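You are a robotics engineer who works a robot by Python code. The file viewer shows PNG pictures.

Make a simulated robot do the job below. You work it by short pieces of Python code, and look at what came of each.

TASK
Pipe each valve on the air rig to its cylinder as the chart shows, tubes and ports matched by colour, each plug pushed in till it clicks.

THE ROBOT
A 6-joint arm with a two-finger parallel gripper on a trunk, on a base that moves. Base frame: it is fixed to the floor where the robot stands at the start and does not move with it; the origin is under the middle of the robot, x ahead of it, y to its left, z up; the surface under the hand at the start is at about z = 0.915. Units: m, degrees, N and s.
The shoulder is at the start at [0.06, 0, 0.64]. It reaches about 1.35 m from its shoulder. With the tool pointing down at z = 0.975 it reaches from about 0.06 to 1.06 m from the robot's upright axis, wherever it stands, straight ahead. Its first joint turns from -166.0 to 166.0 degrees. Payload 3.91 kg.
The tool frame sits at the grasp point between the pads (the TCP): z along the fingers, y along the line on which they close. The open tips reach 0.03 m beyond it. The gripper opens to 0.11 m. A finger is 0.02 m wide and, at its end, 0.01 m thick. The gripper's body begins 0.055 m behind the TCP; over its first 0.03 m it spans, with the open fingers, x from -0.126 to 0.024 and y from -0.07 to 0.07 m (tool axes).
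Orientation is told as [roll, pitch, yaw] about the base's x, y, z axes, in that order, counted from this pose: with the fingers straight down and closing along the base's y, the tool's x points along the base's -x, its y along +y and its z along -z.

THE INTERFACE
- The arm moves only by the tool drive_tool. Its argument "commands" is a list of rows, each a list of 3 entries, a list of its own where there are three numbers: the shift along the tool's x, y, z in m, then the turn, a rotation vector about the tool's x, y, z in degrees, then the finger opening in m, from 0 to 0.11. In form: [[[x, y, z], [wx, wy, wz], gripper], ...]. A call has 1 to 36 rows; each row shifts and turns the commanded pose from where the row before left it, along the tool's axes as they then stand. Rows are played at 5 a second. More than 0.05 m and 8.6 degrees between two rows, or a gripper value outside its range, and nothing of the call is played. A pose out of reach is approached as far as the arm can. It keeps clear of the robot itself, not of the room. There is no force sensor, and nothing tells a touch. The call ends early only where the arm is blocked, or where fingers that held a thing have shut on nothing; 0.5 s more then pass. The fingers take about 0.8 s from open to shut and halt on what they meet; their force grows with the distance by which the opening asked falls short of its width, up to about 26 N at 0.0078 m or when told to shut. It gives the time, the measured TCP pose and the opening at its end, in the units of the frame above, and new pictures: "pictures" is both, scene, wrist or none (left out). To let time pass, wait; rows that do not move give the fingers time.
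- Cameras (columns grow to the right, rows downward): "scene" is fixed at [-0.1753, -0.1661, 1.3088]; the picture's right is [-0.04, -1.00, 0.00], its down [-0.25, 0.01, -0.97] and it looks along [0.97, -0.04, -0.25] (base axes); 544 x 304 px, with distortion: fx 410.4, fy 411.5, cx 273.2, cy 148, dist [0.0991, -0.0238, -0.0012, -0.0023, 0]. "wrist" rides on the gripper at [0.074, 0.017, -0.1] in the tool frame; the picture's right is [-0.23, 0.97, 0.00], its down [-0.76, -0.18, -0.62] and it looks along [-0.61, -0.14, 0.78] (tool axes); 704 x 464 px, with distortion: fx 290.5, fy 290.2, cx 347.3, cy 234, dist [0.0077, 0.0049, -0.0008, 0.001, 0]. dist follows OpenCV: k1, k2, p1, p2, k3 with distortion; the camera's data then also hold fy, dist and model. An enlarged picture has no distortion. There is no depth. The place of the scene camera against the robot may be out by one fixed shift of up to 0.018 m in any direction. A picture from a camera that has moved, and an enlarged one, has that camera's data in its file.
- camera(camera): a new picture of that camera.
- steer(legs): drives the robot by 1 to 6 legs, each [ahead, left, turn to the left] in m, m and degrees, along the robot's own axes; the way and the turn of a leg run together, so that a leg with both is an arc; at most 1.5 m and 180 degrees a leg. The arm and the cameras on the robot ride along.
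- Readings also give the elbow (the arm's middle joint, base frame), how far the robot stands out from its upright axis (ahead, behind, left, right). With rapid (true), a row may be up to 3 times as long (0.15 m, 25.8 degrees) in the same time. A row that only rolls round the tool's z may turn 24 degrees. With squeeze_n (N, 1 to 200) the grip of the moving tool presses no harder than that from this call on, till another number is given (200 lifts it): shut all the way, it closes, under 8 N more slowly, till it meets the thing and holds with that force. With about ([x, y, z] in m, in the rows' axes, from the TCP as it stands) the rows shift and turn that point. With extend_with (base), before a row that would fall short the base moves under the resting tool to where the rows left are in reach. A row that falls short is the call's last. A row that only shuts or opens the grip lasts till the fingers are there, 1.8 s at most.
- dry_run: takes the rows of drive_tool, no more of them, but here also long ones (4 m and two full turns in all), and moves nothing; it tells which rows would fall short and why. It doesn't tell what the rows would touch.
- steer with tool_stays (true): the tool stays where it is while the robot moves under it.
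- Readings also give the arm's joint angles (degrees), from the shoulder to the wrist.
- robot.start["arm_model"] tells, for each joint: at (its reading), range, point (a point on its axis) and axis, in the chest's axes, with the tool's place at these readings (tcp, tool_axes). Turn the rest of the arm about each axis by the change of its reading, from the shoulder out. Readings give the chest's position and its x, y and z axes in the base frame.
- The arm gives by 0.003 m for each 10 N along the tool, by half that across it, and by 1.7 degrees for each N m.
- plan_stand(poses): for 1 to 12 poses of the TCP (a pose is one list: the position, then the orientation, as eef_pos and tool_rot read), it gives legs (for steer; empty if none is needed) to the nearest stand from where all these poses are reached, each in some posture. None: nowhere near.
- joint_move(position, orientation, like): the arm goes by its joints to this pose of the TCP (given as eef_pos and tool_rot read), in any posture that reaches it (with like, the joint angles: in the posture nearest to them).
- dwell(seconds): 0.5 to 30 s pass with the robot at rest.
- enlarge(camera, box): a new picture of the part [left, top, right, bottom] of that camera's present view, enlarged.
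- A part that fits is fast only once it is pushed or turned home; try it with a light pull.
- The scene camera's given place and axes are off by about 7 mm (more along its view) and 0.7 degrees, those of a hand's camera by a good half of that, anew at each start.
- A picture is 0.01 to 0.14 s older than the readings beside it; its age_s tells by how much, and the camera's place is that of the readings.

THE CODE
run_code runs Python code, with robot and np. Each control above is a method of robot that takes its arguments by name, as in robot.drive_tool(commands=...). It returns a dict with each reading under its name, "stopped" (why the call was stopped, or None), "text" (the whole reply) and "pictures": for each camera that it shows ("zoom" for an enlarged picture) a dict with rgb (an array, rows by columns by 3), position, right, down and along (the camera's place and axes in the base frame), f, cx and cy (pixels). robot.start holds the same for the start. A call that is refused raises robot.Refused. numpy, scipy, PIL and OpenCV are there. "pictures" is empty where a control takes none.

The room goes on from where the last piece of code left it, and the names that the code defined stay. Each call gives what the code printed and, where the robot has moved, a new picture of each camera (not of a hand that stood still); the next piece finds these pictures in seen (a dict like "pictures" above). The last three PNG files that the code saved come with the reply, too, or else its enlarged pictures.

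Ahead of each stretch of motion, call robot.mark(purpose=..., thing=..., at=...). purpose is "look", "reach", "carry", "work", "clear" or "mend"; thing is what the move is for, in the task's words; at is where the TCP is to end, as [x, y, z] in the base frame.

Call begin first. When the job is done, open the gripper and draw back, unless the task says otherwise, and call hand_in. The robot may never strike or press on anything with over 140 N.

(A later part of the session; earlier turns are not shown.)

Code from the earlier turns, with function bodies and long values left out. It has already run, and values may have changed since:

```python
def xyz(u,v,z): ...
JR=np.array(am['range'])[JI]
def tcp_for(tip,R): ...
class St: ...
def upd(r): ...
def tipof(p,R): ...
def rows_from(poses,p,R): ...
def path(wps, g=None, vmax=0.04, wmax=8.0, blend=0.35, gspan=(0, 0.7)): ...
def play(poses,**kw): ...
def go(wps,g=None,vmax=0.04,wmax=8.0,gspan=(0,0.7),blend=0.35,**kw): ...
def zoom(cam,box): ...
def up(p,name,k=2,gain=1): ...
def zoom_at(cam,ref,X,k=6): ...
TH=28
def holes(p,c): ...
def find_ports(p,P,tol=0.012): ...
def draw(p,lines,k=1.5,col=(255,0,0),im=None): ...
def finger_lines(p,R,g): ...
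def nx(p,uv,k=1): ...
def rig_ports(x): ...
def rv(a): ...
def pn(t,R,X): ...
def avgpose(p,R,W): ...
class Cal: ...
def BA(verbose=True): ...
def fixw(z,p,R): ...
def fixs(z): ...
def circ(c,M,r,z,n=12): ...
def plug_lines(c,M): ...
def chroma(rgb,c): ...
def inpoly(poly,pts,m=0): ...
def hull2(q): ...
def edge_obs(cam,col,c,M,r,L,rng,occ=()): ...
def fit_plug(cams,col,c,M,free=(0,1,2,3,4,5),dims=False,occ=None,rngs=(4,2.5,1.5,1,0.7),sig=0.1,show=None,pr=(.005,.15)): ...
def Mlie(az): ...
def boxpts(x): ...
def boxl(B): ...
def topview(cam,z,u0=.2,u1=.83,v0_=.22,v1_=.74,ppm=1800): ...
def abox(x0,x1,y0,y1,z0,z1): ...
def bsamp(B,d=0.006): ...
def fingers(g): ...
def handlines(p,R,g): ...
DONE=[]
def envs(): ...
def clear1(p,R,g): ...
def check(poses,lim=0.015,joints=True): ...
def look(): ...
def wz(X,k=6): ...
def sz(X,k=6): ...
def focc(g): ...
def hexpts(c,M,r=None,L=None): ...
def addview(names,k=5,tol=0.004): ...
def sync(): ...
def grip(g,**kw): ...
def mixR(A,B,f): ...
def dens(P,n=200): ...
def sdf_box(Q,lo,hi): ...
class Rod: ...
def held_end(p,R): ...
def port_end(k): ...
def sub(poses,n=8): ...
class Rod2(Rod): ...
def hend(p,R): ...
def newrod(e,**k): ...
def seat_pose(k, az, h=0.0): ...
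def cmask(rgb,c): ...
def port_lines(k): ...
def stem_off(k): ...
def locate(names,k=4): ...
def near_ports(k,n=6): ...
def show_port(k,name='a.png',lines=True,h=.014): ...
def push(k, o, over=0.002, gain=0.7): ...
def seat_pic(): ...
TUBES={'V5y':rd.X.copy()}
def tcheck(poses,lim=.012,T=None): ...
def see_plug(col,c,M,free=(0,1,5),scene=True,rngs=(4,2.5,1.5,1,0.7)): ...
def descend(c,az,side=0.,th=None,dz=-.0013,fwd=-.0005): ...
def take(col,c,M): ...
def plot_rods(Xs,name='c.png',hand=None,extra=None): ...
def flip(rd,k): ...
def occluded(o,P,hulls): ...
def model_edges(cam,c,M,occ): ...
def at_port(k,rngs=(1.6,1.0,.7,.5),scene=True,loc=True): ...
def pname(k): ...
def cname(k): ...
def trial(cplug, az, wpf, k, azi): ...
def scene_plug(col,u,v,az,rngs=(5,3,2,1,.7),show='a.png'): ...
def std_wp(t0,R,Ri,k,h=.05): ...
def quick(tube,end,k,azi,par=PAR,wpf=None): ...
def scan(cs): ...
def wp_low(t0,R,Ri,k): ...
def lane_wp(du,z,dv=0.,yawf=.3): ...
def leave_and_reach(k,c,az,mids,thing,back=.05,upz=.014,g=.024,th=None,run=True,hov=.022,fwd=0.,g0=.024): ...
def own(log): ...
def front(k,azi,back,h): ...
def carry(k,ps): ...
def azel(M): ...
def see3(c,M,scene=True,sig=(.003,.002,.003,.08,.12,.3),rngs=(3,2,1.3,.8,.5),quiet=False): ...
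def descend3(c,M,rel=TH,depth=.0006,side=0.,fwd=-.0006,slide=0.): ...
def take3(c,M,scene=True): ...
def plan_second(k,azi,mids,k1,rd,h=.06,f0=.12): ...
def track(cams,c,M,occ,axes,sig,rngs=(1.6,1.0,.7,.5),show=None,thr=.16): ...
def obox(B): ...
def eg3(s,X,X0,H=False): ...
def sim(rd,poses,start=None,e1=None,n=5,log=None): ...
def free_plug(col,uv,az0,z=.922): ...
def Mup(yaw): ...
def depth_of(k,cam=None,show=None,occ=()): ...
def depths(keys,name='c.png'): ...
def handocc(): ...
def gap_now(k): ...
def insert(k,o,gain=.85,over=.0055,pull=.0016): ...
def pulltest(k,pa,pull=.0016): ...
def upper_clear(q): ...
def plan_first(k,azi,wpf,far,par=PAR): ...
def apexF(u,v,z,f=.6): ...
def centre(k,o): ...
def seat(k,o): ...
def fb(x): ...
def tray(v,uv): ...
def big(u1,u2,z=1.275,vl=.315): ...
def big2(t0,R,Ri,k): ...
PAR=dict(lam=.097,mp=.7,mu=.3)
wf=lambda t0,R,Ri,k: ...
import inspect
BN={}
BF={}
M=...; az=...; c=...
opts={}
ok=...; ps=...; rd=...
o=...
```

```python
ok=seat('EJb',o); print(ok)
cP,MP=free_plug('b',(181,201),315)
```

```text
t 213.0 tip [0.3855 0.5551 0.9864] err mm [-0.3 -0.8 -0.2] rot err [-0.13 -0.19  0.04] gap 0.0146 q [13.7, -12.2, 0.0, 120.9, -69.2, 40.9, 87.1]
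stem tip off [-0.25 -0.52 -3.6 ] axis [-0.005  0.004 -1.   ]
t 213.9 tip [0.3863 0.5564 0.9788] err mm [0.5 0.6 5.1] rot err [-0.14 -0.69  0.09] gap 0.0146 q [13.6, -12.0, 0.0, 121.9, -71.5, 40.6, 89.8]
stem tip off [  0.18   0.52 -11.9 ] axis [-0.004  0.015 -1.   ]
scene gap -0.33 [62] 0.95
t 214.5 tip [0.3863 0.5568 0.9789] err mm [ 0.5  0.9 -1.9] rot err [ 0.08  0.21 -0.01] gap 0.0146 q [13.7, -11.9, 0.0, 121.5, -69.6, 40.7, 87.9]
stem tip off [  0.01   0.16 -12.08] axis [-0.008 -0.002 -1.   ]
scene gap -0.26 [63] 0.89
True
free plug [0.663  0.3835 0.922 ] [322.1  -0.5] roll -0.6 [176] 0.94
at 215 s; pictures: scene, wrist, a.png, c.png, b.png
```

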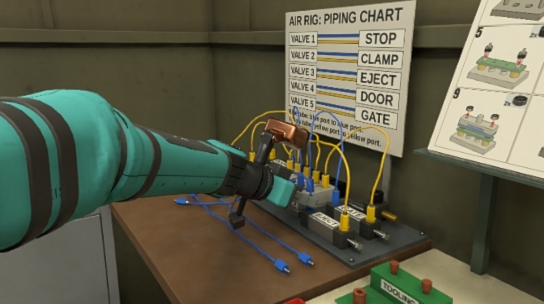

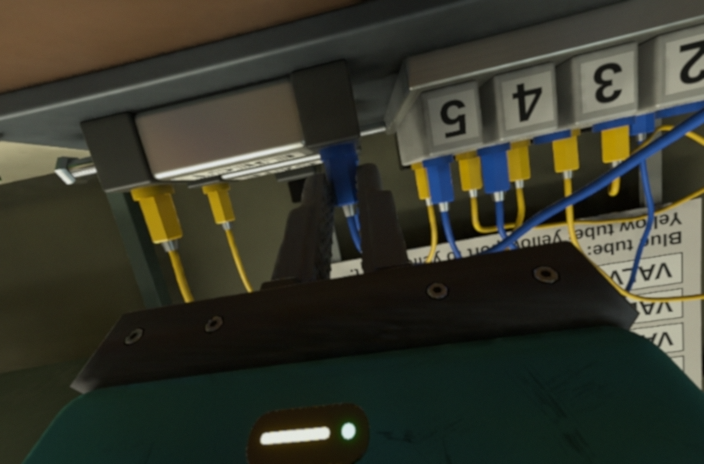

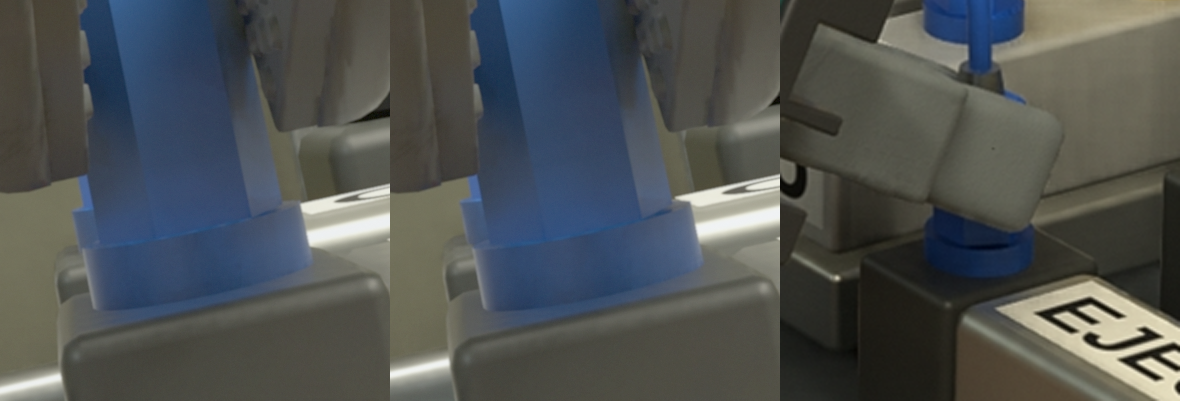

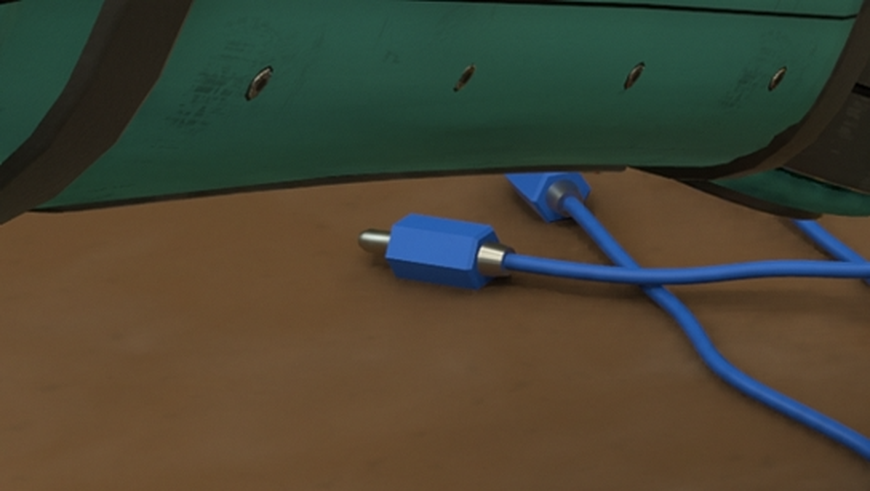

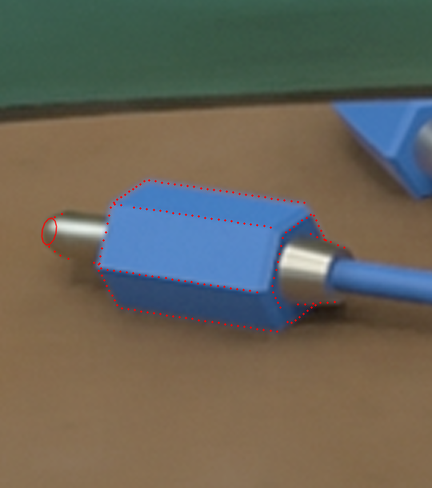

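```python
DONE.append('EJb'); TUBES['cur']=rd.X.copy(); azP,tlP=azel(MP)
mids=[(.41,.46,1.02,.12),(.57,.385,1.03,.65)]
leave_and_reach('EJb',cP,azP,mids,'other plug',back=.04,upz=.018,g0=.023,th=TH,run=False)
```

```text
rows 16 near: {'fing/portEJb': (9.9, 0), 'fing/plugEJb': (3.4, 0)}
 q min [  2. -15.  91. -70.  41.  82.] max [ 14.   8. 122.  29.  78.  97.] step [4. 2. 4. 8. 6. 3.]
tubes: {'copper/cur': [(15, -1)]}
at grip {('copper', 'table'): 11.8, ('copper', 'plate'): 17.4, ('fing', 'table'): 1.0}
at 215 s; pictures: none, as the robot has not moved
```

```python
ok=leave_and_reach('EJb',cP,azP,mids,'other plug of the blue tube in EJECT',back=.04,upz=.018,g0=.023,th=TH)
if ok: c,M=see3(cP,MP)
depths(['EJb'])
```

```text
rows 16 near: {'fing/portEJb': (9.9, 0), 'fing/plugEJb': (3.4, 0)}
 q min [  2. -15.  91. -70.  41.  82.] max [ 14.   8. 122.  29.  78.  97.] step [4. 2. 4. 8. 6. 3.]
tubes: {'copper/cur': [(15, -1)]}
at grip {('copper', 'table'): 11.8, ('copper', 'plate'): 17.4, ('fing', 'table'): 1.0}
t 215.1 tip [0.3879 0.5563 0.9807] err mm [1.7 0.1 1.6] rot err [ 0.05  0.19 -0.05] gap 0.0227 q [13.6, -12.0, 0.0, 121.2, -69.1, 41.0, 87.3]
t 218.9 tip [0.6633 0.3834 0.9446] err mm [ 0.3 -0.1  1.9] rot err [-0.06  0.    0.3 ] gap 0.0227 q [8.3, 7.4, 0.0, 94.4, 28.5, 73.2, 96.3]
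plug [0.6654 0.384  0.9209] az,tilt [323.8   0.3] roll -0.1 [158, 170] 0.98 | in tool [-9.7  1.8 52.1] [0.88  0.025 0.474]
EJb gap mm -0.31 [176] 0.91
at 219 s; pictures: scene, wrist, a.png, c.png
```

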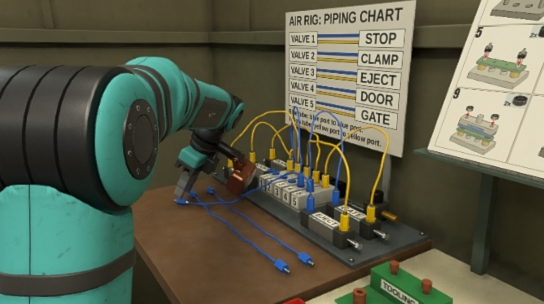

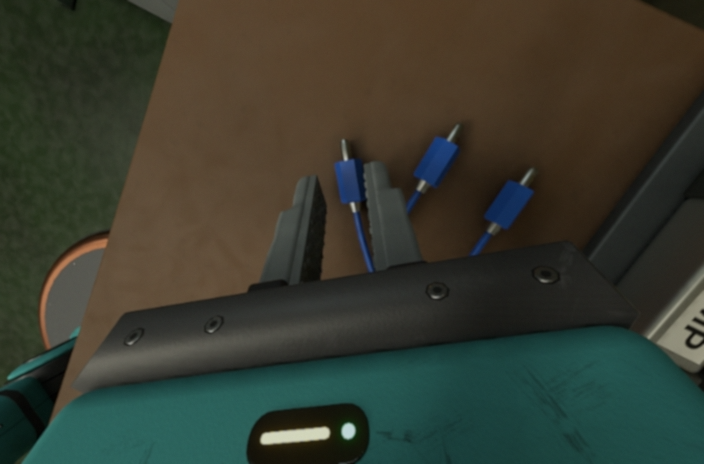

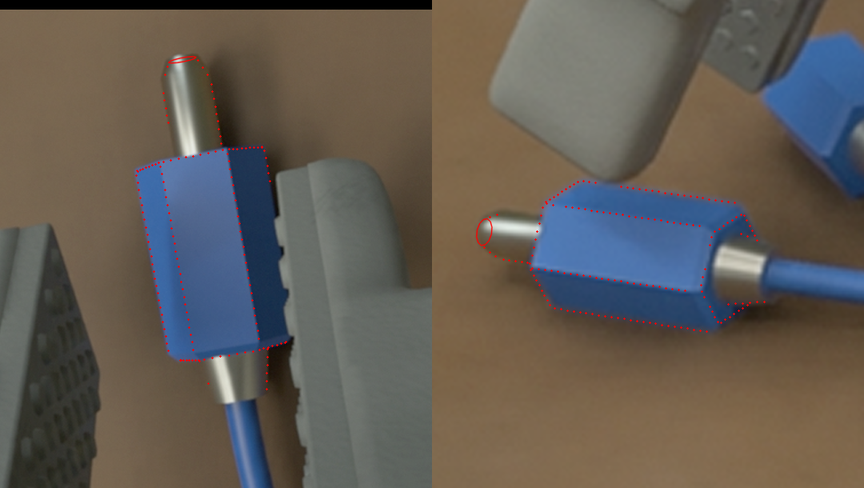

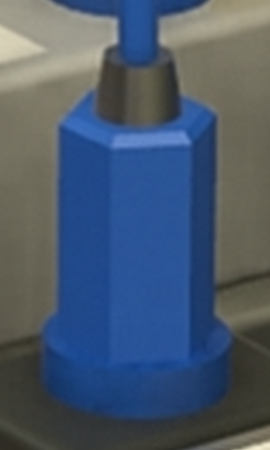

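```python
descend3(c,M,depth=.0006,fwd=-.001); ok=take3(c,M); print(ok)
if ok:
    TUBES.pop('cur',None)
    ps,r3,ok=plan_second('V3b',95,[(.555,.485,1.02,.85),(.516,.575,1.02,1)],'EJb',rd,h=.04); print(ok)
```

```text
rows 3 near: {'fing/table': (0.7, 2)}
t 220.1 tip [0.665  0.3841 0.9195] err mm [ 0.4 -0.5 -0.8] rot err [-0.02 -0.08  0.03] gap 0.0227 q [8.0, 7.7, 0.0, 96.6, 28.4, 70.2, 96.7]
plug [0.6652 0.384  0.9209] az,tilt [323.5   1. ] roll 0.0 [180, 43] 0.99 | in tool [ 1.1  0.2 29.2] [ 0.879 -0.005  0.477]
t 220.6 tip [0.6648 0.3843 0.92  ] err mm [ 0.3 -0.3 -0.3] rot err [-0.33  0.02 -0.14] gap 0.0145 q [8.0, 7.5, 0.0, 96.8, 28.5, 69.8, 96.5]
plug [0.6646 0.3837 0.9215] az,tilt [325.   -0.6] roll -2.6 [121, 41] 0.91 | in tool [ 1.   0.  29.1] [0.89  0.022 0.456]
True
rows 16 near: {'fing/table': (7.1, 0), 'fing/plugV4b': (9.2, 15), 'fing/valves': (6.9, 15), 'fing/vports': (0.9, 15)}
 q min [ -2.   0.  90. -70.  53.  91.] max [  8.   8. 107.  28.  75.  99.] step [3. 1. 3. 8. 4. 2.]
tubes: {}
own tube near {'copper': [0, 1, 2]}
max span 0.314 start 0.317 twist 92
True
at 221 s; pictures: scene, wrist, a.png, c.png
```

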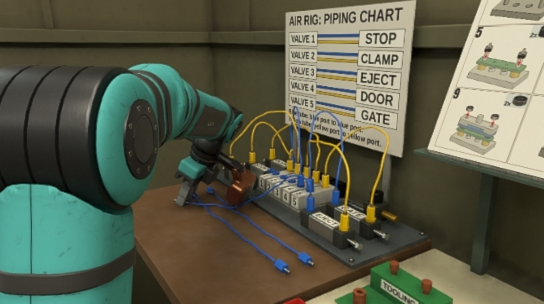

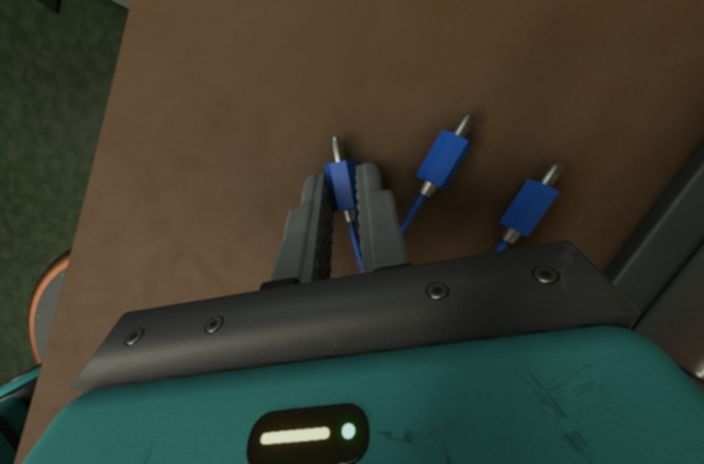

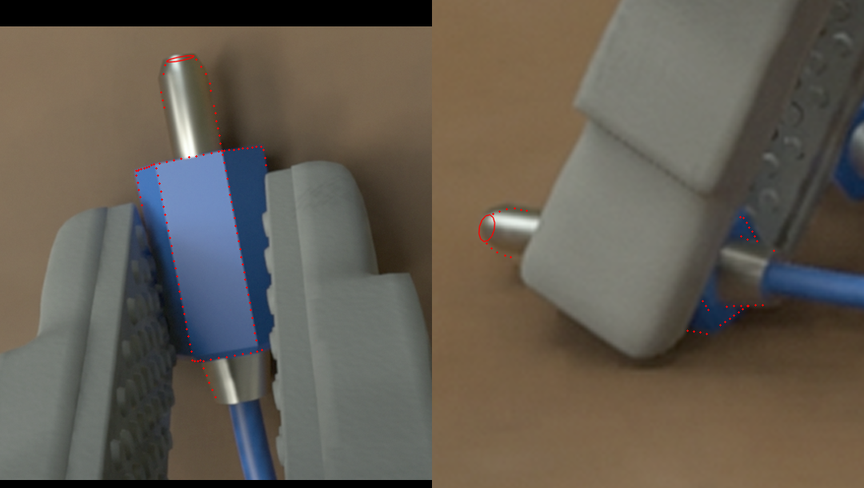

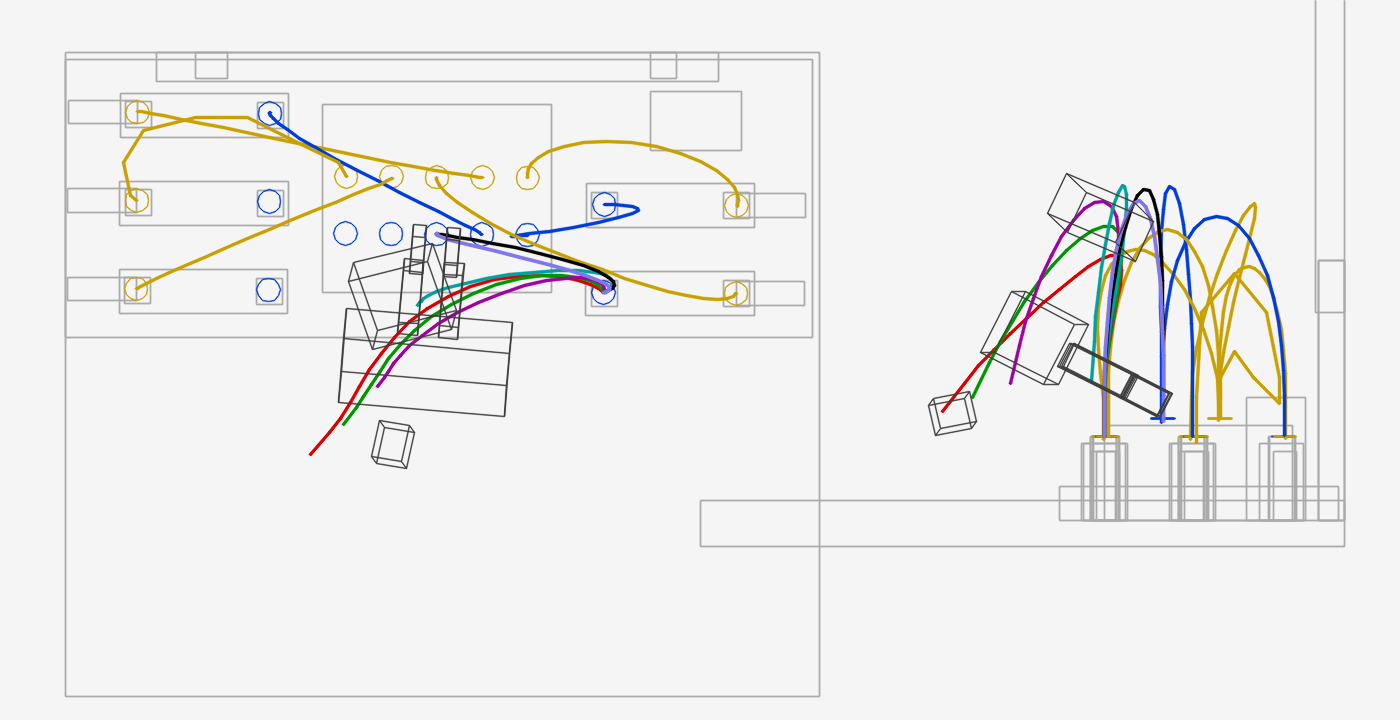

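```python
o=carry('V3b',ps)
```

```text
t 224.2 tip [0.5139 0.6034 1.0088] err mm [-0.5  2.  -0. ] rot err [0.06 0.26 0.18] gap 0.0144 q [6.7, 1.6, 0.0, 104.9, -67.8, 54.2, 91.5]
located by ['V1b', 'STb'] shift [0.57 0.15 0.48] [ 0.   -0.03 -0.02] max res 0.3
in-hand change mm [-0.04 -1.15 -0.02] deg [ 1.5 -0.9  0.8] [131, 64] 0.95
stem tip off [0.91 0.51 6.56] axis [ 0.012 -0.03  -0.999]
at 224 s; pictures: scene, wrist, b.png, a.png
```

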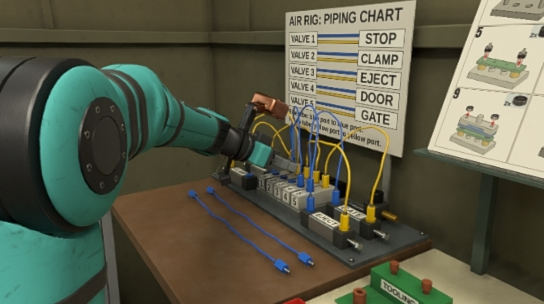

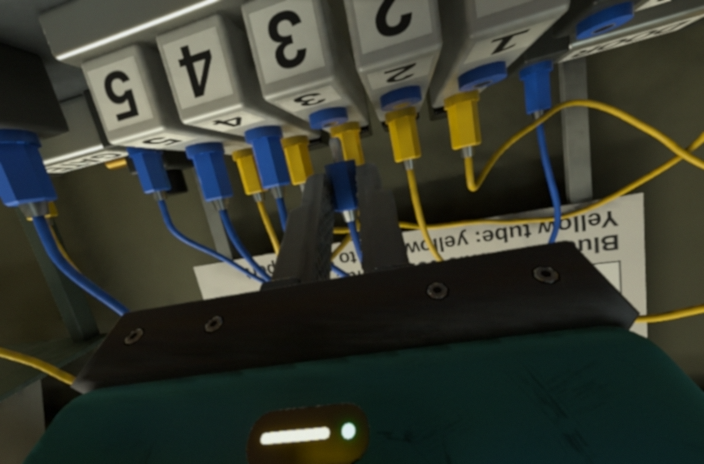

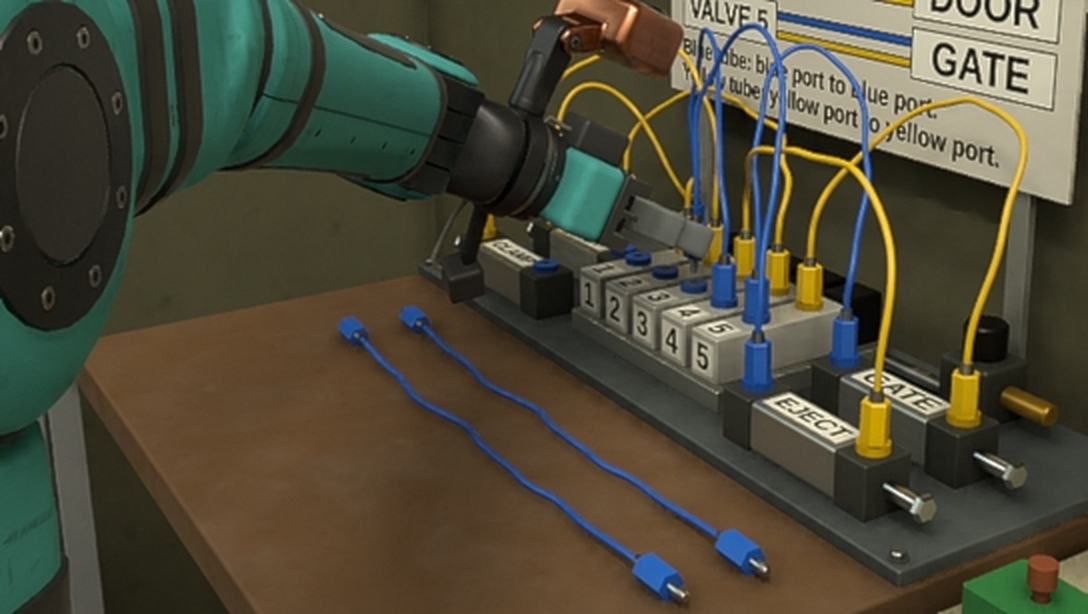

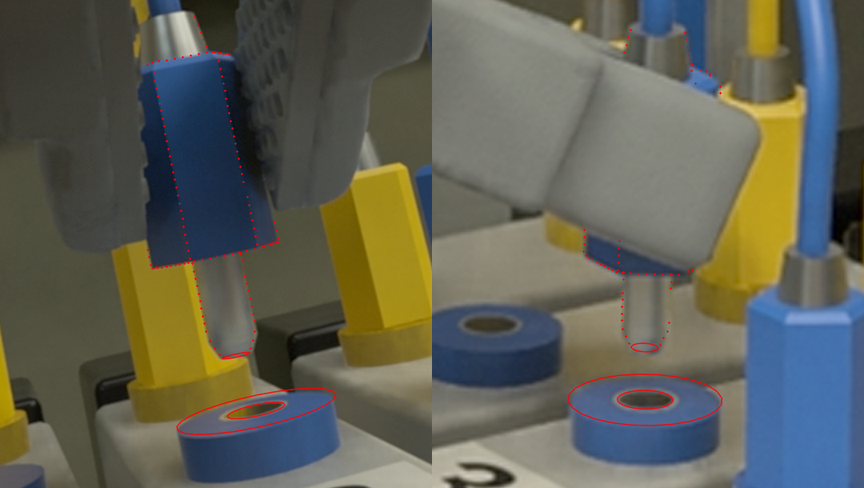

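```python
ok=seat('V3b',o); print(ok)
```

```text
t 225.1 tip [0.514  0.6024 0.9984] err mm [-0.6 -0.4  0. ] rot err [ 0.2   0.03 -0.31] gap 0.0144 q [6.3, 2.0, 0.0, 106.2, -70.8, 54.5, 94.1]
stem tip off [ 0.09 -0.05 -3.73] axis [-0.004 -0.005 -1.   ]
t 225.9 tip [0.5138 0.602  0.9892] err mm [-0.7 -0.8  3.9] rot err [ 0.06 -0.76 -0.12] gap 0.0144 q [6.2, 2.1, 0.0, 107.3, -72.6, 54.1, 96.3]
stem tip off [  0.44   0.02 -12.97] axis [-0.002  0.007 -1.   ]
scene gap -0.2 [60] 0.83
t 226.3 tip [0.5138 0.6023 0.9892] err mm [-0.8 -0.5 -3.2] rot err [ 0.31 -0.17 -0.35] gap 0.0144 q [6.3, 2.1, 0.0, 107.0, -71.4, 54.2, 95.1]
stem tip off [ -0.13  -0.37 -12.44] axis [-0.005 -0.004 -1.   ]
scene gap -0.34 [63] 0.84
True
at 226 s; pictures: scene, wrist, a.png
```

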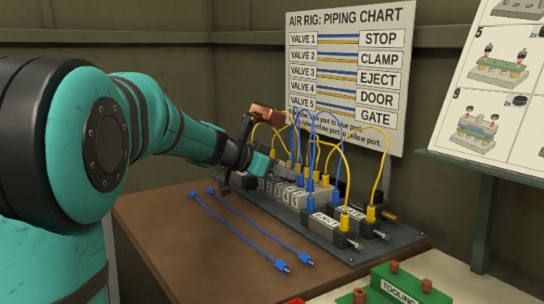

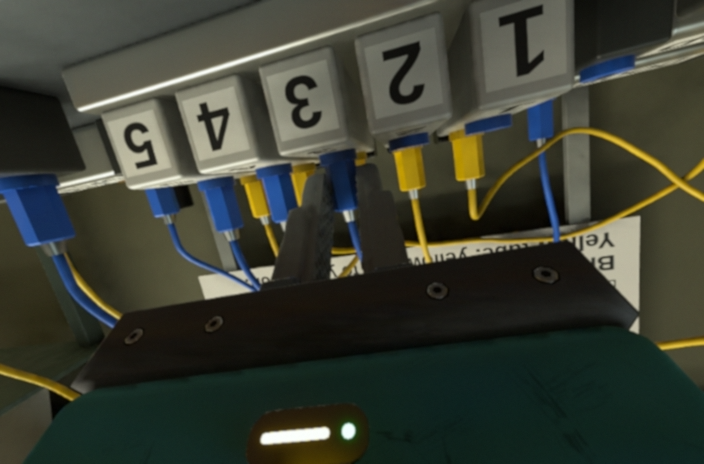

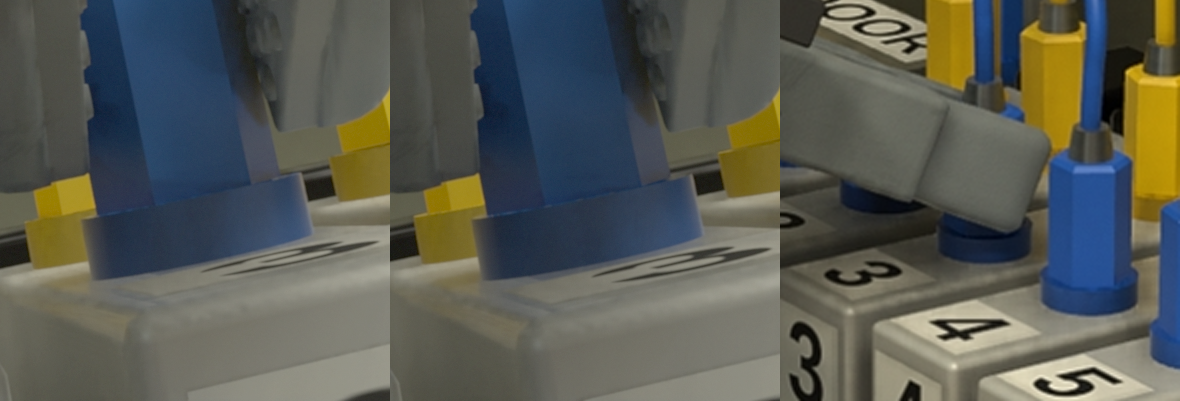

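```python
DONE.append('V3b'); TUBES['V3b']=r3.X.copy()
for n,(u,v) in dict(B1=(.695,.473),B2=(.694,.424)).items(): BF[n]=scene_plug('b',u,v,0,show=None)
for n,(u,v) in dict(B1=(.289,.469),B2=(.292,.42)).items(): BN[n]=scene_plug('b',u,v,180,show=None)
for ap in ((.72,.33,1.02),(.74,.33,1.05),(.72,.28,1.05),(.72,.28,1.12),(.76,.28,1.02),(.76,.36,1.02),(.70,.24,1.15),(.75,.33,1.12),(.66,.28,1.18),(.62,.3,1.22)):
    w=lambda t0,R,Ri,k: apexF(*ap,.62)(t0,R,Ri,k)+[(xyz(.66,.50,1.035),Ri),(xyz(.646,.60,1.012),Ri)]
    print(ap,quick('B2',1,'STb',97,PAR,w)[1])
```

```text
scene plug [0.6904 0.4704 0.922 ] az 4.5 [48] 1.02 0.77
scene plug [0.6941 0.4229 0.922 ] az 5.1 [48] 1.05 0.83
scene plug [0.2897 0.4687 0.922 ] az 181.6 [54] 0.67 0.89
scene plug [0.2932 0.4198 0.922 ] az 180.6 [57] 1.35 0.72
(0.72, 0.33, 1.02) B2 F->STb: (0.372,0.429) az 221 moved 80 clr 4
(0.74, 0.33, 1.05) B2 F->STb: (0.395,0.422) az 228 moved 103 clr 0
(0.72, 0.28, 1.05) B2 F->STb: (0.387,0.416) az 225 moved 95 clr 9
(0.72, 0.28, 1.12) B2 F->STb: (0.421,0.410) az 239 moved 129 clr -2
(0.76, 0.28, 1.02) B2 F->STb: (0.406,0.413) az 233 moved 114 clr 2
(0.76, 0.36, 1.02) B2 F->STb: (0.396,0.426) az 229 moved 104 clr -2
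(0.7, 0.24, 1.15) B2 F->STb: (0.433,0.395) az 243 moved 143 clr 5
(0.75, 0.33, 1.12) B2 F->STb: (0.436,0.420) az 248 moved 144 clr -13
(0.66, 0.28, 1.18) B2 F->STb: (0.414,0.405) az 235 moved 122 clr 5
(0.62, 0.3, 1.22) B2 F->STb: (0.419,0.404) az 238 moved 128 clr 3
at 226 s; pictures: 746_zoom.png, 747_zoom.png, 748_zoom.png
```

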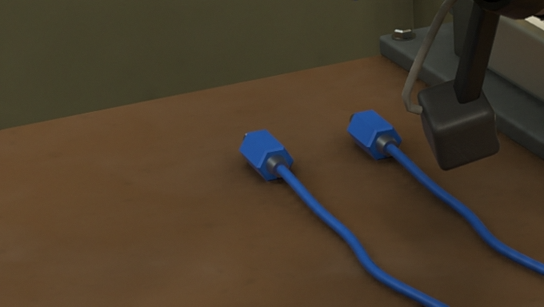

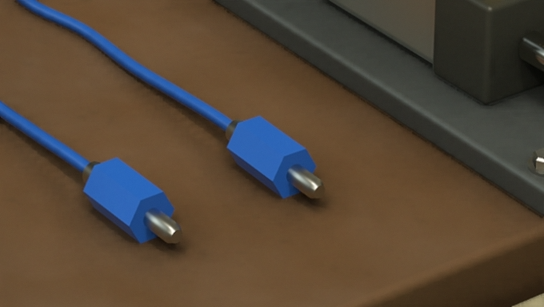

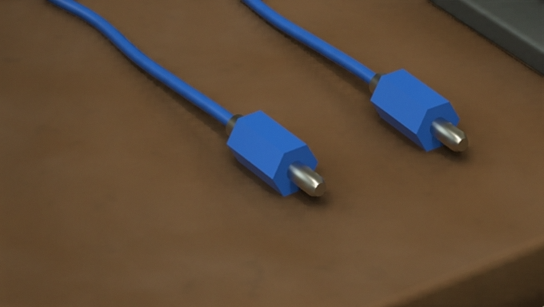

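```python
for ap in ((.72,.21,1.20),(.76,.21,1.20),(.70,.22,1.25),(.64,.26,1.27),(.72,.26,1.24),(.78,.2,1.12),(.6,.28,1.29)):
    w=lambda t0,R,Ri,k: apexF(*ap,.62)(t0,R,Ri,k)+[(xyz(.65,.48,1.035),Ri),(xyz(.646,.60,1.012),Ri)]
    print(ap,quick('B2',1,'STb',97,PAR,w)[1])
for ap in ((.35,.22,1.15),(.40,.22,1.20),(.45,.22,1.22),(.5,.24,1.25),(.35,.28,1.20),(.3,.25,1.05),(.3,.2,1.0),(.40,.28,1.25),(.55,.28,1.28),(.33,.33,1.2)):
    w=lambda t0,R,Ri,k: apexF(*ap,.62)(t0,R,Ri,k)+[(xyz(.57,.48,1.04),Ri),(xyz(.583,.575,1.022),Ri)]
    print(ap,quick('B2',0,'V1b',92,PAR,w)[1])
```

```text
(0.72, 0.21, 1.2) B2 F->STb: (0.499,0.365) az 265 moved 214 clr 23
(0.76, 0.21, 1.2) B2 F->STb: (0.531,0.359) az 276 moved 246 clr 21
(0.7, 0.22, 1.25) B2 F->STb: (0.548,0.339) az 276 moved 268 clr 40
(0.64, 0.26, 1.27) B2 F->STb: (0.528,0.352) az 271 moved 245 clr 30
(0.72, 0.26, 1.24) B2 F->STb: (0.538,0.370) az 277 moved 251 clr 11
(0.78, 0.2, 1.12) B2 F->STb: (0.489,0.377) az 264 moved 201 clr 12
(0.6, 0.28, 1.29) B2 F->STb: (0.546,0.345) az 277 moved 264 clr 34
(0.35, 0.22, 1.15) B2 N->V1b: (0.616,0.402) az 234 moved 80 clr 3
(0.4, 0.22, 1.2) B2 N->V1b: (0.614,0.392) az 236 moved 85 clr 9
(0.45, 0.22, 1.22) B2 N->V1b: (0.631,0.389) az 244 moved 71 clr 3
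(0.5, 0.24, 1.25) B2 N->V1b: (0.631,0.381) az 249 moved 75 clr 7
(0.35, 0.28, 1.2) B2 N->V1b: (0.592,0.406) az 228 moved 103 clr 7
(0.3, 0.25, 1.05) B2 N->V1b: (0.643,0.412) az 237 moved 52 clr -4
(0.3, 0.2, 1.0) B2 N->V1b: (0.644,0.397) az 243 moved 56 clr 0
(0.4, 0.28, 1.25) B2 N->V1b: (0.568,0.392) az 231 moved 129 clr 15
(0.55, 0.28, 1.28) B2 N->V1b: (0.618,0.363) az 246 moved 96 clr 24
(0.33, 0.33, 1.2) B2 N->V1b: (0.585,0.419) az 225 moved 109 clr 1
at 226 s; pictures: none, as the robot has not moved
```

```python
for ap in ((.66,.22,1.27),(.66,.235,1.25),(.62,.22,1.28),(.62,.235,1.26),(.68,.19,1.26),(.68,.205,1.24),(.64,.25,1.30),(.64,.265,1.28)):
    w=lambda t0,R,Ri,k: apexF(*ap,.62)(t0,R,Ri,k)+[(xyz(.65,.48,1.035),Ri),(xyz(.646,.60,1.012),Ri)]
    print(ap,quick('B2',1,'STb',97,PAR,w)[1])
cP,MP,azP=BF['B2']
leave_and_reach('V3b',cP,azP,[(.55,.51,1.03,.15),(.66,.43,1.02,.62)],'blue tube plug',back=.04,upz=.02,g0=.023,run=False)
print(JR)
```

```text
(0.66, 0.22, 1.27) B2 F->STb: (0.557,0.317) az 271 moved 284 clr 60
(0.66, 0.235, 1.25) B2 F->STb: (0.507,0.355) az 266 moved 224 clr 31
(0.62, 0.22, 1.28) B2 F->STb: (0.550,0.306) az 262 moved 282 clr 72
(0.62, 0.235, 1.26) B2 F->STb: (0.498,0.345) az 261 moved 219 clr 43
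(0.68, 0.19, 1.26) B2 F->STb: (0.555,0.310) az 266 moved 285 clr 66
(0.68, 0.205, 1.24) B2 F->STb: (0.519,0.340) az 267 moved 240 clr 44
(0.64, 0.25, 1.3) B2 F->STb: (0.579,0.332) az 284 moved 300 clr 45
(0.64, 0.265, 1.28) B2 F->STb: (0.556,0.340) az 278 moved 275 clr 38
rows 18 near: {'fing/valves': (12.5, 0), 'fing/vports': (6.5, 0), 'fing/plugV4b': (5.8, 0), 'fing/plugV3b': (2.7, 0)}
 q min [ -2.   1.  85. -71.  54.  95.] max [  6.   8. 107.  17.  76. 142.] step [3. 1. 3. 6. 5. 4.]
tubes: {}
at grip {('copper', 'table'): 11.8, ('fing', 'table'): 1.0}
[[-164.  164.]
 [ -84.  118.]
 [   2.  147.]
 [-164.  164.]
 [-115.  115.]
 [-172.  172.]]
at 226 s; pictures: none, as the robot has not moved
```

```python
azP=2.
ok=leave_and_reach('V3b',cP,azP,[(.55,.51,1.03,.15),(.66,.43,1.02,.62)],'plug of a blue tube',back=.04,upz=.02,g0=.023)
if ok: c,M,az=see_plug('b',cP,Mlie(azP),scene=False)
depths(['V3b'])
up(sz(xyz(.5,.6,1.04),2.4),'b.png')
```

```text
rows 18 near: {'fing/valves': (12.4, 0), 'fing/vports': (6.4, 0), 'fing/plugV4b': (5.8, 0), 'fing/plugV3b': (2.7, 0)}
 q min [ -2.   1.  85. -71.  54.  95.] max [  6.   8. 107.  19.  76. 138.] step [2. 1. 3. 6. 4. 4.]
tubes: {}
at grip {('copper', 'table'): 11.8, ('fing', 'table'): 1.0}
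t 226.9 tip [0.5146 0.6021 0.9896] err mm [ 0.2 -0.1 -0.8] rot err [ 0.05  0.16 -0.06] gap 0.0226 q [6.2, 2.1, 0.0, 107.0, -71.4, 54.2, 95.1]
t 231.1 tip [0.6953 0.4185 0.9453] err mm [ 1.1 -4.5  2.6] rot err [ 0.25  0.4  -0.09] gap 0.0226 q [5.6, 6.0, 0.0, 96.1, 19.2, 55.3, 137.9]
wrist [0.6957 0.4224 0.922 ] az 3.6 [34] 0.07 1.0
tip now [0.6946 0.4191 0.9452]
V3b gap mm -0.26 [181] 0.92
at 231 s; pictures: scene, wrist, a.png, c.png, b.png
```

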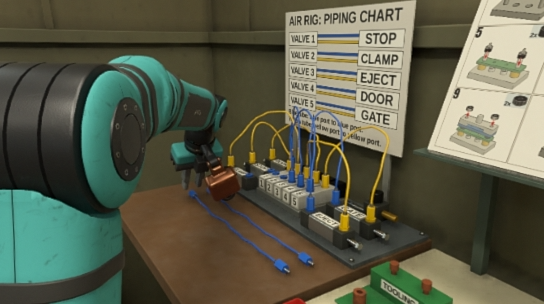

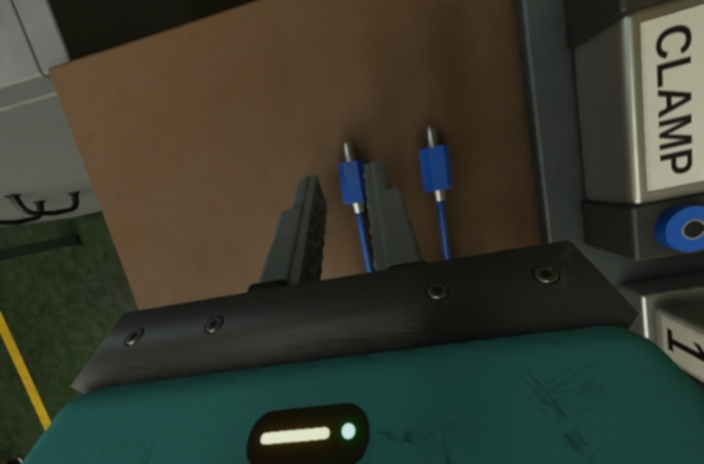

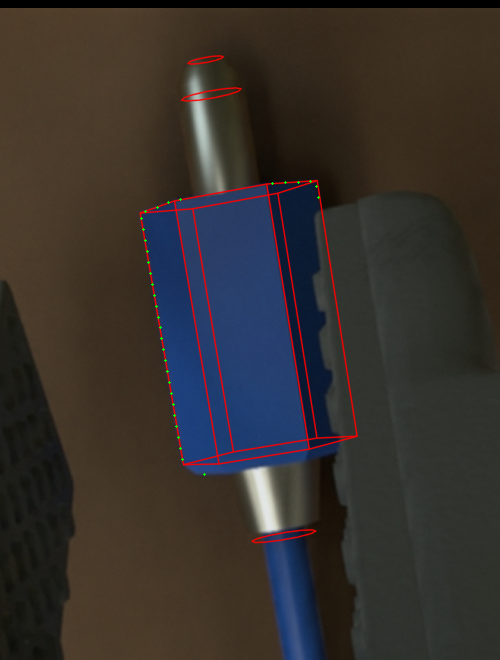

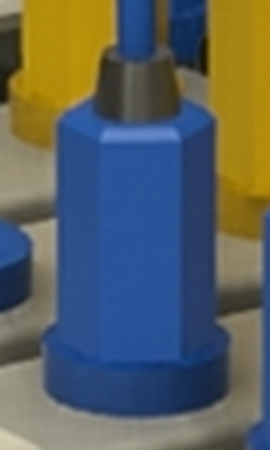

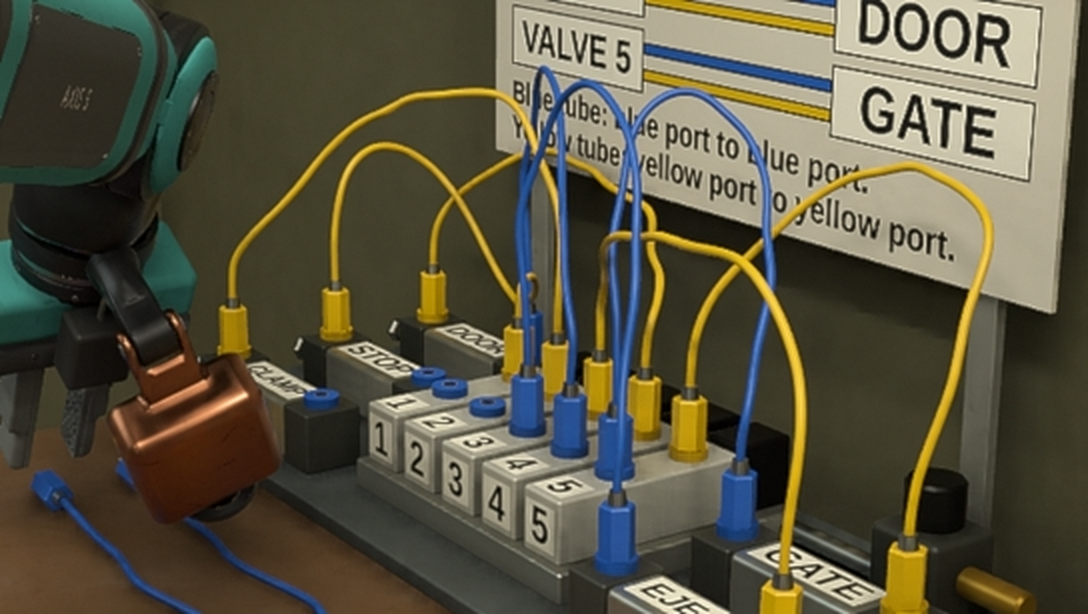

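```python
descend(c,az,dz=-.0009,fwd=-.001); ok=take('b',c,M); print(ok)
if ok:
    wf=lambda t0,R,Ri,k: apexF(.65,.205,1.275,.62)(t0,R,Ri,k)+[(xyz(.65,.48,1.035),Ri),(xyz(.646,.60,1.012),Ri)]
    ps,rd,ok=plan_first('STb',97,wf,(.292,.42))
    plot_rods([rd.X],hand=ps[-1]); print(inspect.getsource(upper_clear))
```

```text
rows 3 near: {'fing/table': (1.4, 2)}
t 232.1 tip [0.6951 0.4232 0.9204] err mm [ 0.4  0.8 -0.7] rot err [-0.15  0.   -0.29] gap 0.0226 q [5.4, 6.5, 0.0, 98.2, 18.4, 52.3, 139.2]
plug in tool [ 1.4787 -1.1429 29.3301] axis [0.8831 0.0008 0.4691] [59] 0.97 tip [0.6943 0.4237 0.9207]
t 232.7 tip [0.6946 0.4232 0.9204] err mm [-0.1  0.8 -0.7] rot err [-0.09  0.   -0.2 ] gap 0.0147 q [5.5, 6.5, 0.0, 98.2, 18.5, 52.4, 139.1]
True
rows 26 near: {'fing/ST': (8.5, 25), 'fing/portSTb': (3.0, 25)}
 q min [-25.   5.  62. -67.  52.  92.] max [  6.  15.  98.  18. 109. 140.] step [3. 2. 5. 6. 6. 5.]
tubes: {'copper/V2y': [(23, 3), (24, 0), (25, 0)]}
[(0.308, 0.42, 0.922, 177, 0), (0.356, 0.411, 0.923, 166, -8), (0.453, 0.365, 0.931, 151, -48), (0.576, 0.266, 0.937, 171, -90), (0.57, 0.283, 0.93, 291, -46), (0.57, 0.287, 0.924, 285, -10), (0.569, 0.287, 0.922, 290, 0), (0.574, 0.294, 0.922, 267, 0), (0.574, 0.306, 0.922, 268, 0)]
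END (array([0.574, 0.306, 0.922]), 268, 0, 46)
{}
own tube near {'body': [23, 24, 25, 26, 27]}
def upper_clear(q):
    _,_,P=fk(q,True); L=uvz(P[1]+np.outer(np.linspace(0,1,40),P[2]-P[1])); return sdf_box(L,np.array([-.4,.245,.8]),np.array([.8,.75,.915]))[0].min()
at 233 s; pictures: scene, wrist, a.png, c.png
```

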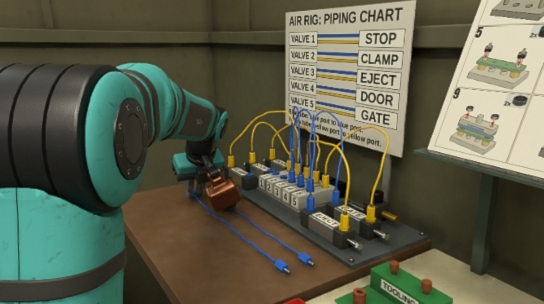

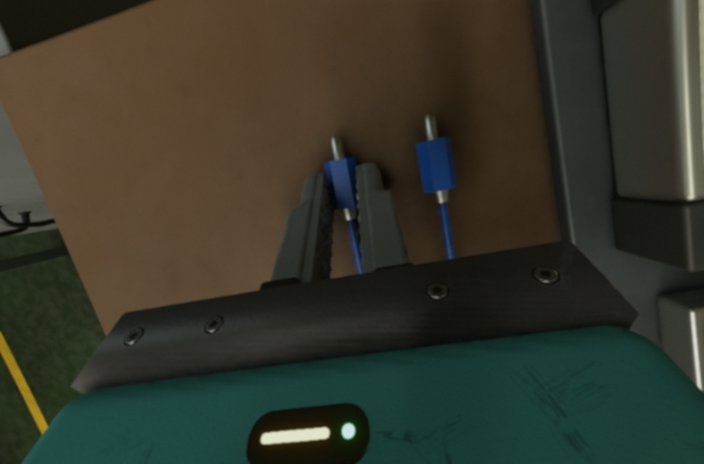

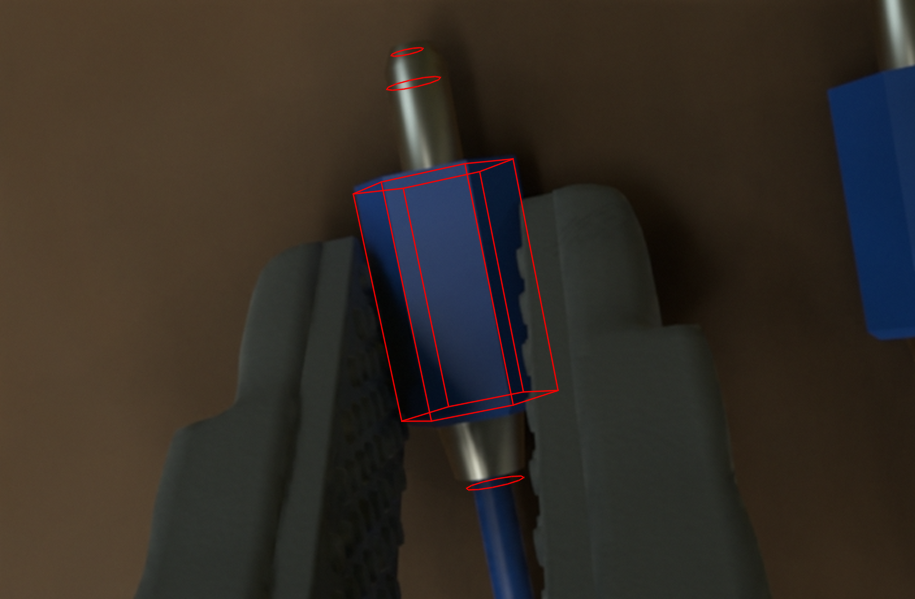

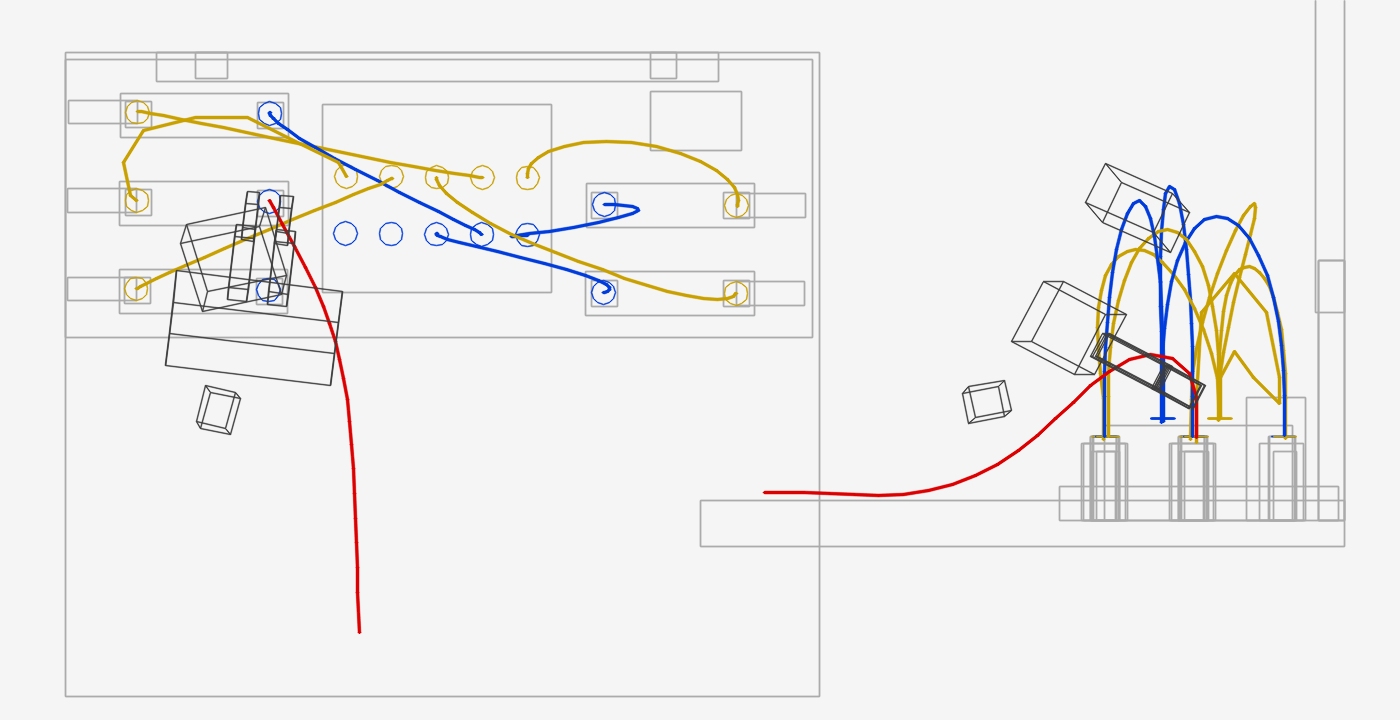

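```python
wf=lambda t0,R,Ri,k: apexF(.61,.228,1.28,.62)(t0,R,Ri,k)+[(xyz(.65,.48,1.035),Ri),(xyz(.646,.60,1.012),Ri)]
ps,rd,ok=plan_first('STb',100,wf,(.292,.42))
if ok and rd.plug()[0][1]<.335: o=carry('STb',ps)
```

```text
rows 26 near: {'fing/ST': (8.5, 25), 'fing/portSTb': (3.0, 25)}
 q min [-22.   4.  65. -67.  52.  93.] max [  6.  15.  98.  18. 109. 140.] step [3. 2. 4. 6. 6. 5.]
tubes: {'copper/V2y': [(23, 3), (24, 0), (25, -1)], 'body/V2y': [(23, 11), (24, 10)]}
[(0.303, 0.42, 0.922, 178, 0), (0.337, 0.414, 0.923, 167, -8), (0.421, 0.377, 0.931, 153, -49), (0.539, 0.284, 0.942, 168, -90), (0.535, 0.309, 0.931, 288, -51), (0.535, 0.313, 0.924, 277, -11), (0.535, 0.313, 0.922, 280, 0), (0.538, 0.314, 0.922, 264, 0), (0.539, 0.314, 0.922, 260, 0)]
END (array([0.539, 0.314, 0.922]), 261, 0, 39)
{}
own tube near {'body': [24, 25, 26, 27]}
t 238.3 tip [0.6441 0.6274 0.995 ] err mm [ 1.1  0.8 -0.3] rot err [-0.01  0.22  0.05] gap 0.0146 q [1.5, 14.7, 0.0, 89.8, -65.5, 63.9, 93.4]
located by ['STb', 'CLb'] shift [-0.55 -0.38 -0.63] [-0.04 -0.01 -0.03] max res 0.3
in-hand change mm [ 0.17 -1.37  0.36] deg [ 1.2  0.5 -0.4] [128, 82] 0.95
stem tip off [ 0.85 -0.95  5.07] axis [ 0.012 -0.022 -1.   ]
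at 238 s; pictures: scene, wrist, b.png, a.png
```

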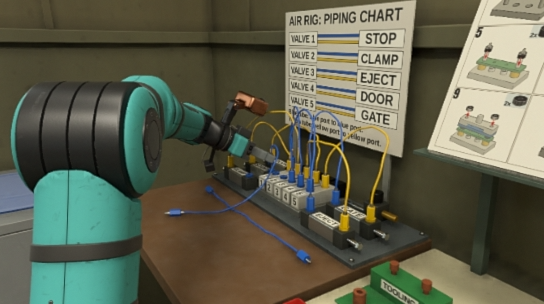

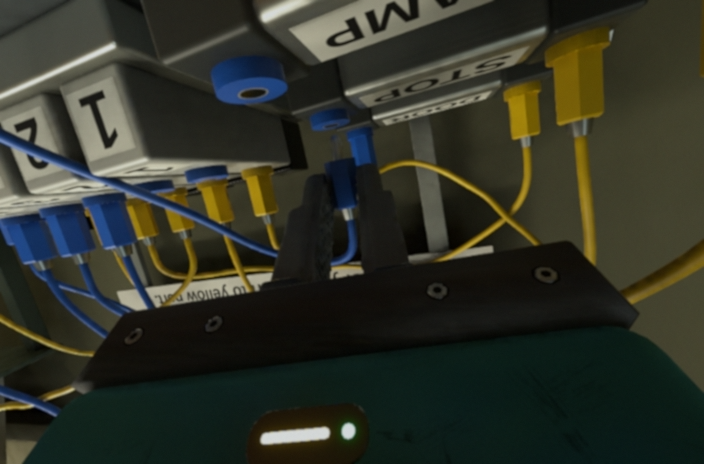

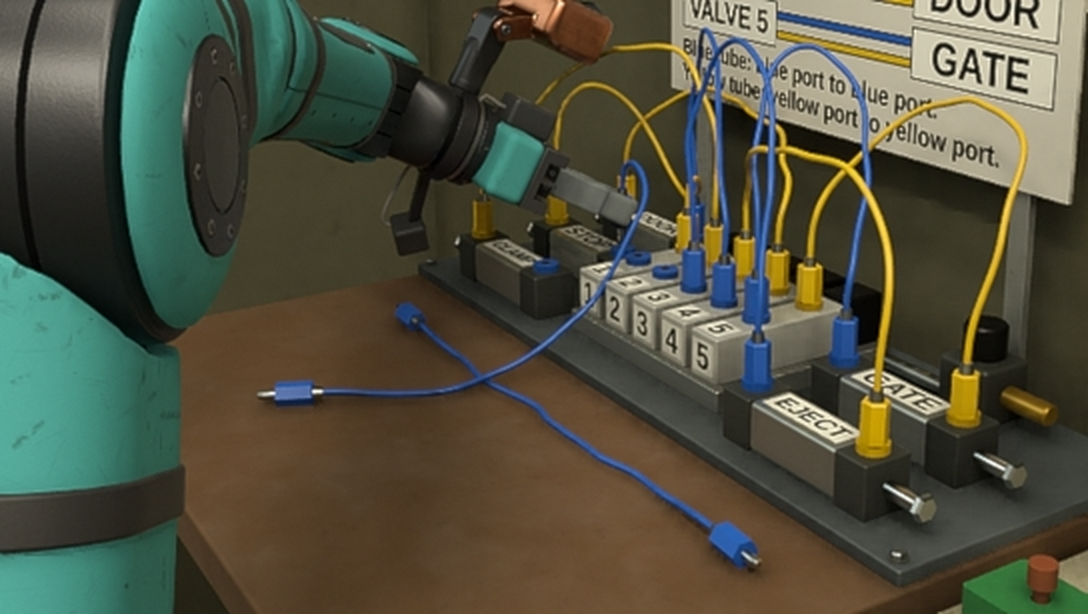

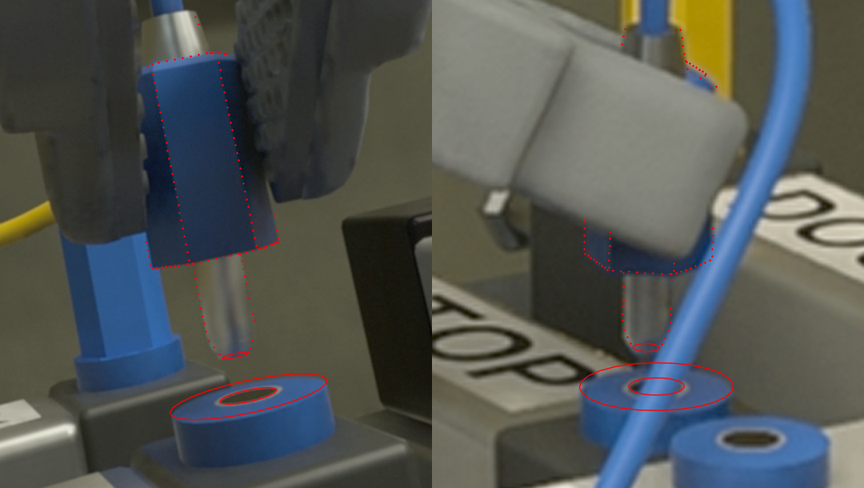

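```python
ok=seat('STb',o); print(ok)
cP,MP=free_plug('b',(174,213),285)
```

```text
t 239.2 tip [0.6441 0.627  0.9846] err mm [ 1.3 -0.7 -0.5] rot err [ 0.04  0.03 -0.09] gap 0.0146 q [1.4, 14.9, 0.0, 90.9, -67.2, 63.9, 94.9]
stem tip off [ 1.53 -0.38 -3.83] axis [ 0.001 -0.004 -1.   ]
t 240.1 tip [0.6431 0.627  0.978 ] err mm [ 0.4 -0.8  5.8] rot err [-0.1  -0.67  0.06] gap 0.0146 q [1.3, 15.1, 0.0, 91.9, -68.6, 63.4, 96.6]
stem tip off [  0.06  -0.07 -11.68] axis [ 0.002  0.008 -1.   ]
scene gap -0.83 [70] 0.79
t 240.6 tip [0.6432 0.6273 0.9779] err mm [ 0.4 -0.4 -1.3] rot err [ 0.05  0.03 -0.13] gap 0.0146 q [1.4, 15.1, 0.0, 91.6, -67.6, 63.6, 95.8]
stem tip off [  1.09  -0.21 -11.94] axis [ 0.001 -0.005 -1.   ]
scene gap -0.51 [70] 0.77
True
free plug [0.6107 0.3459 0.922 ] [295.7  -0.4] roll -0.2 [186] 0.95
at 241 s; pictures: scene, wrist, a.png, c.png, b.png
```

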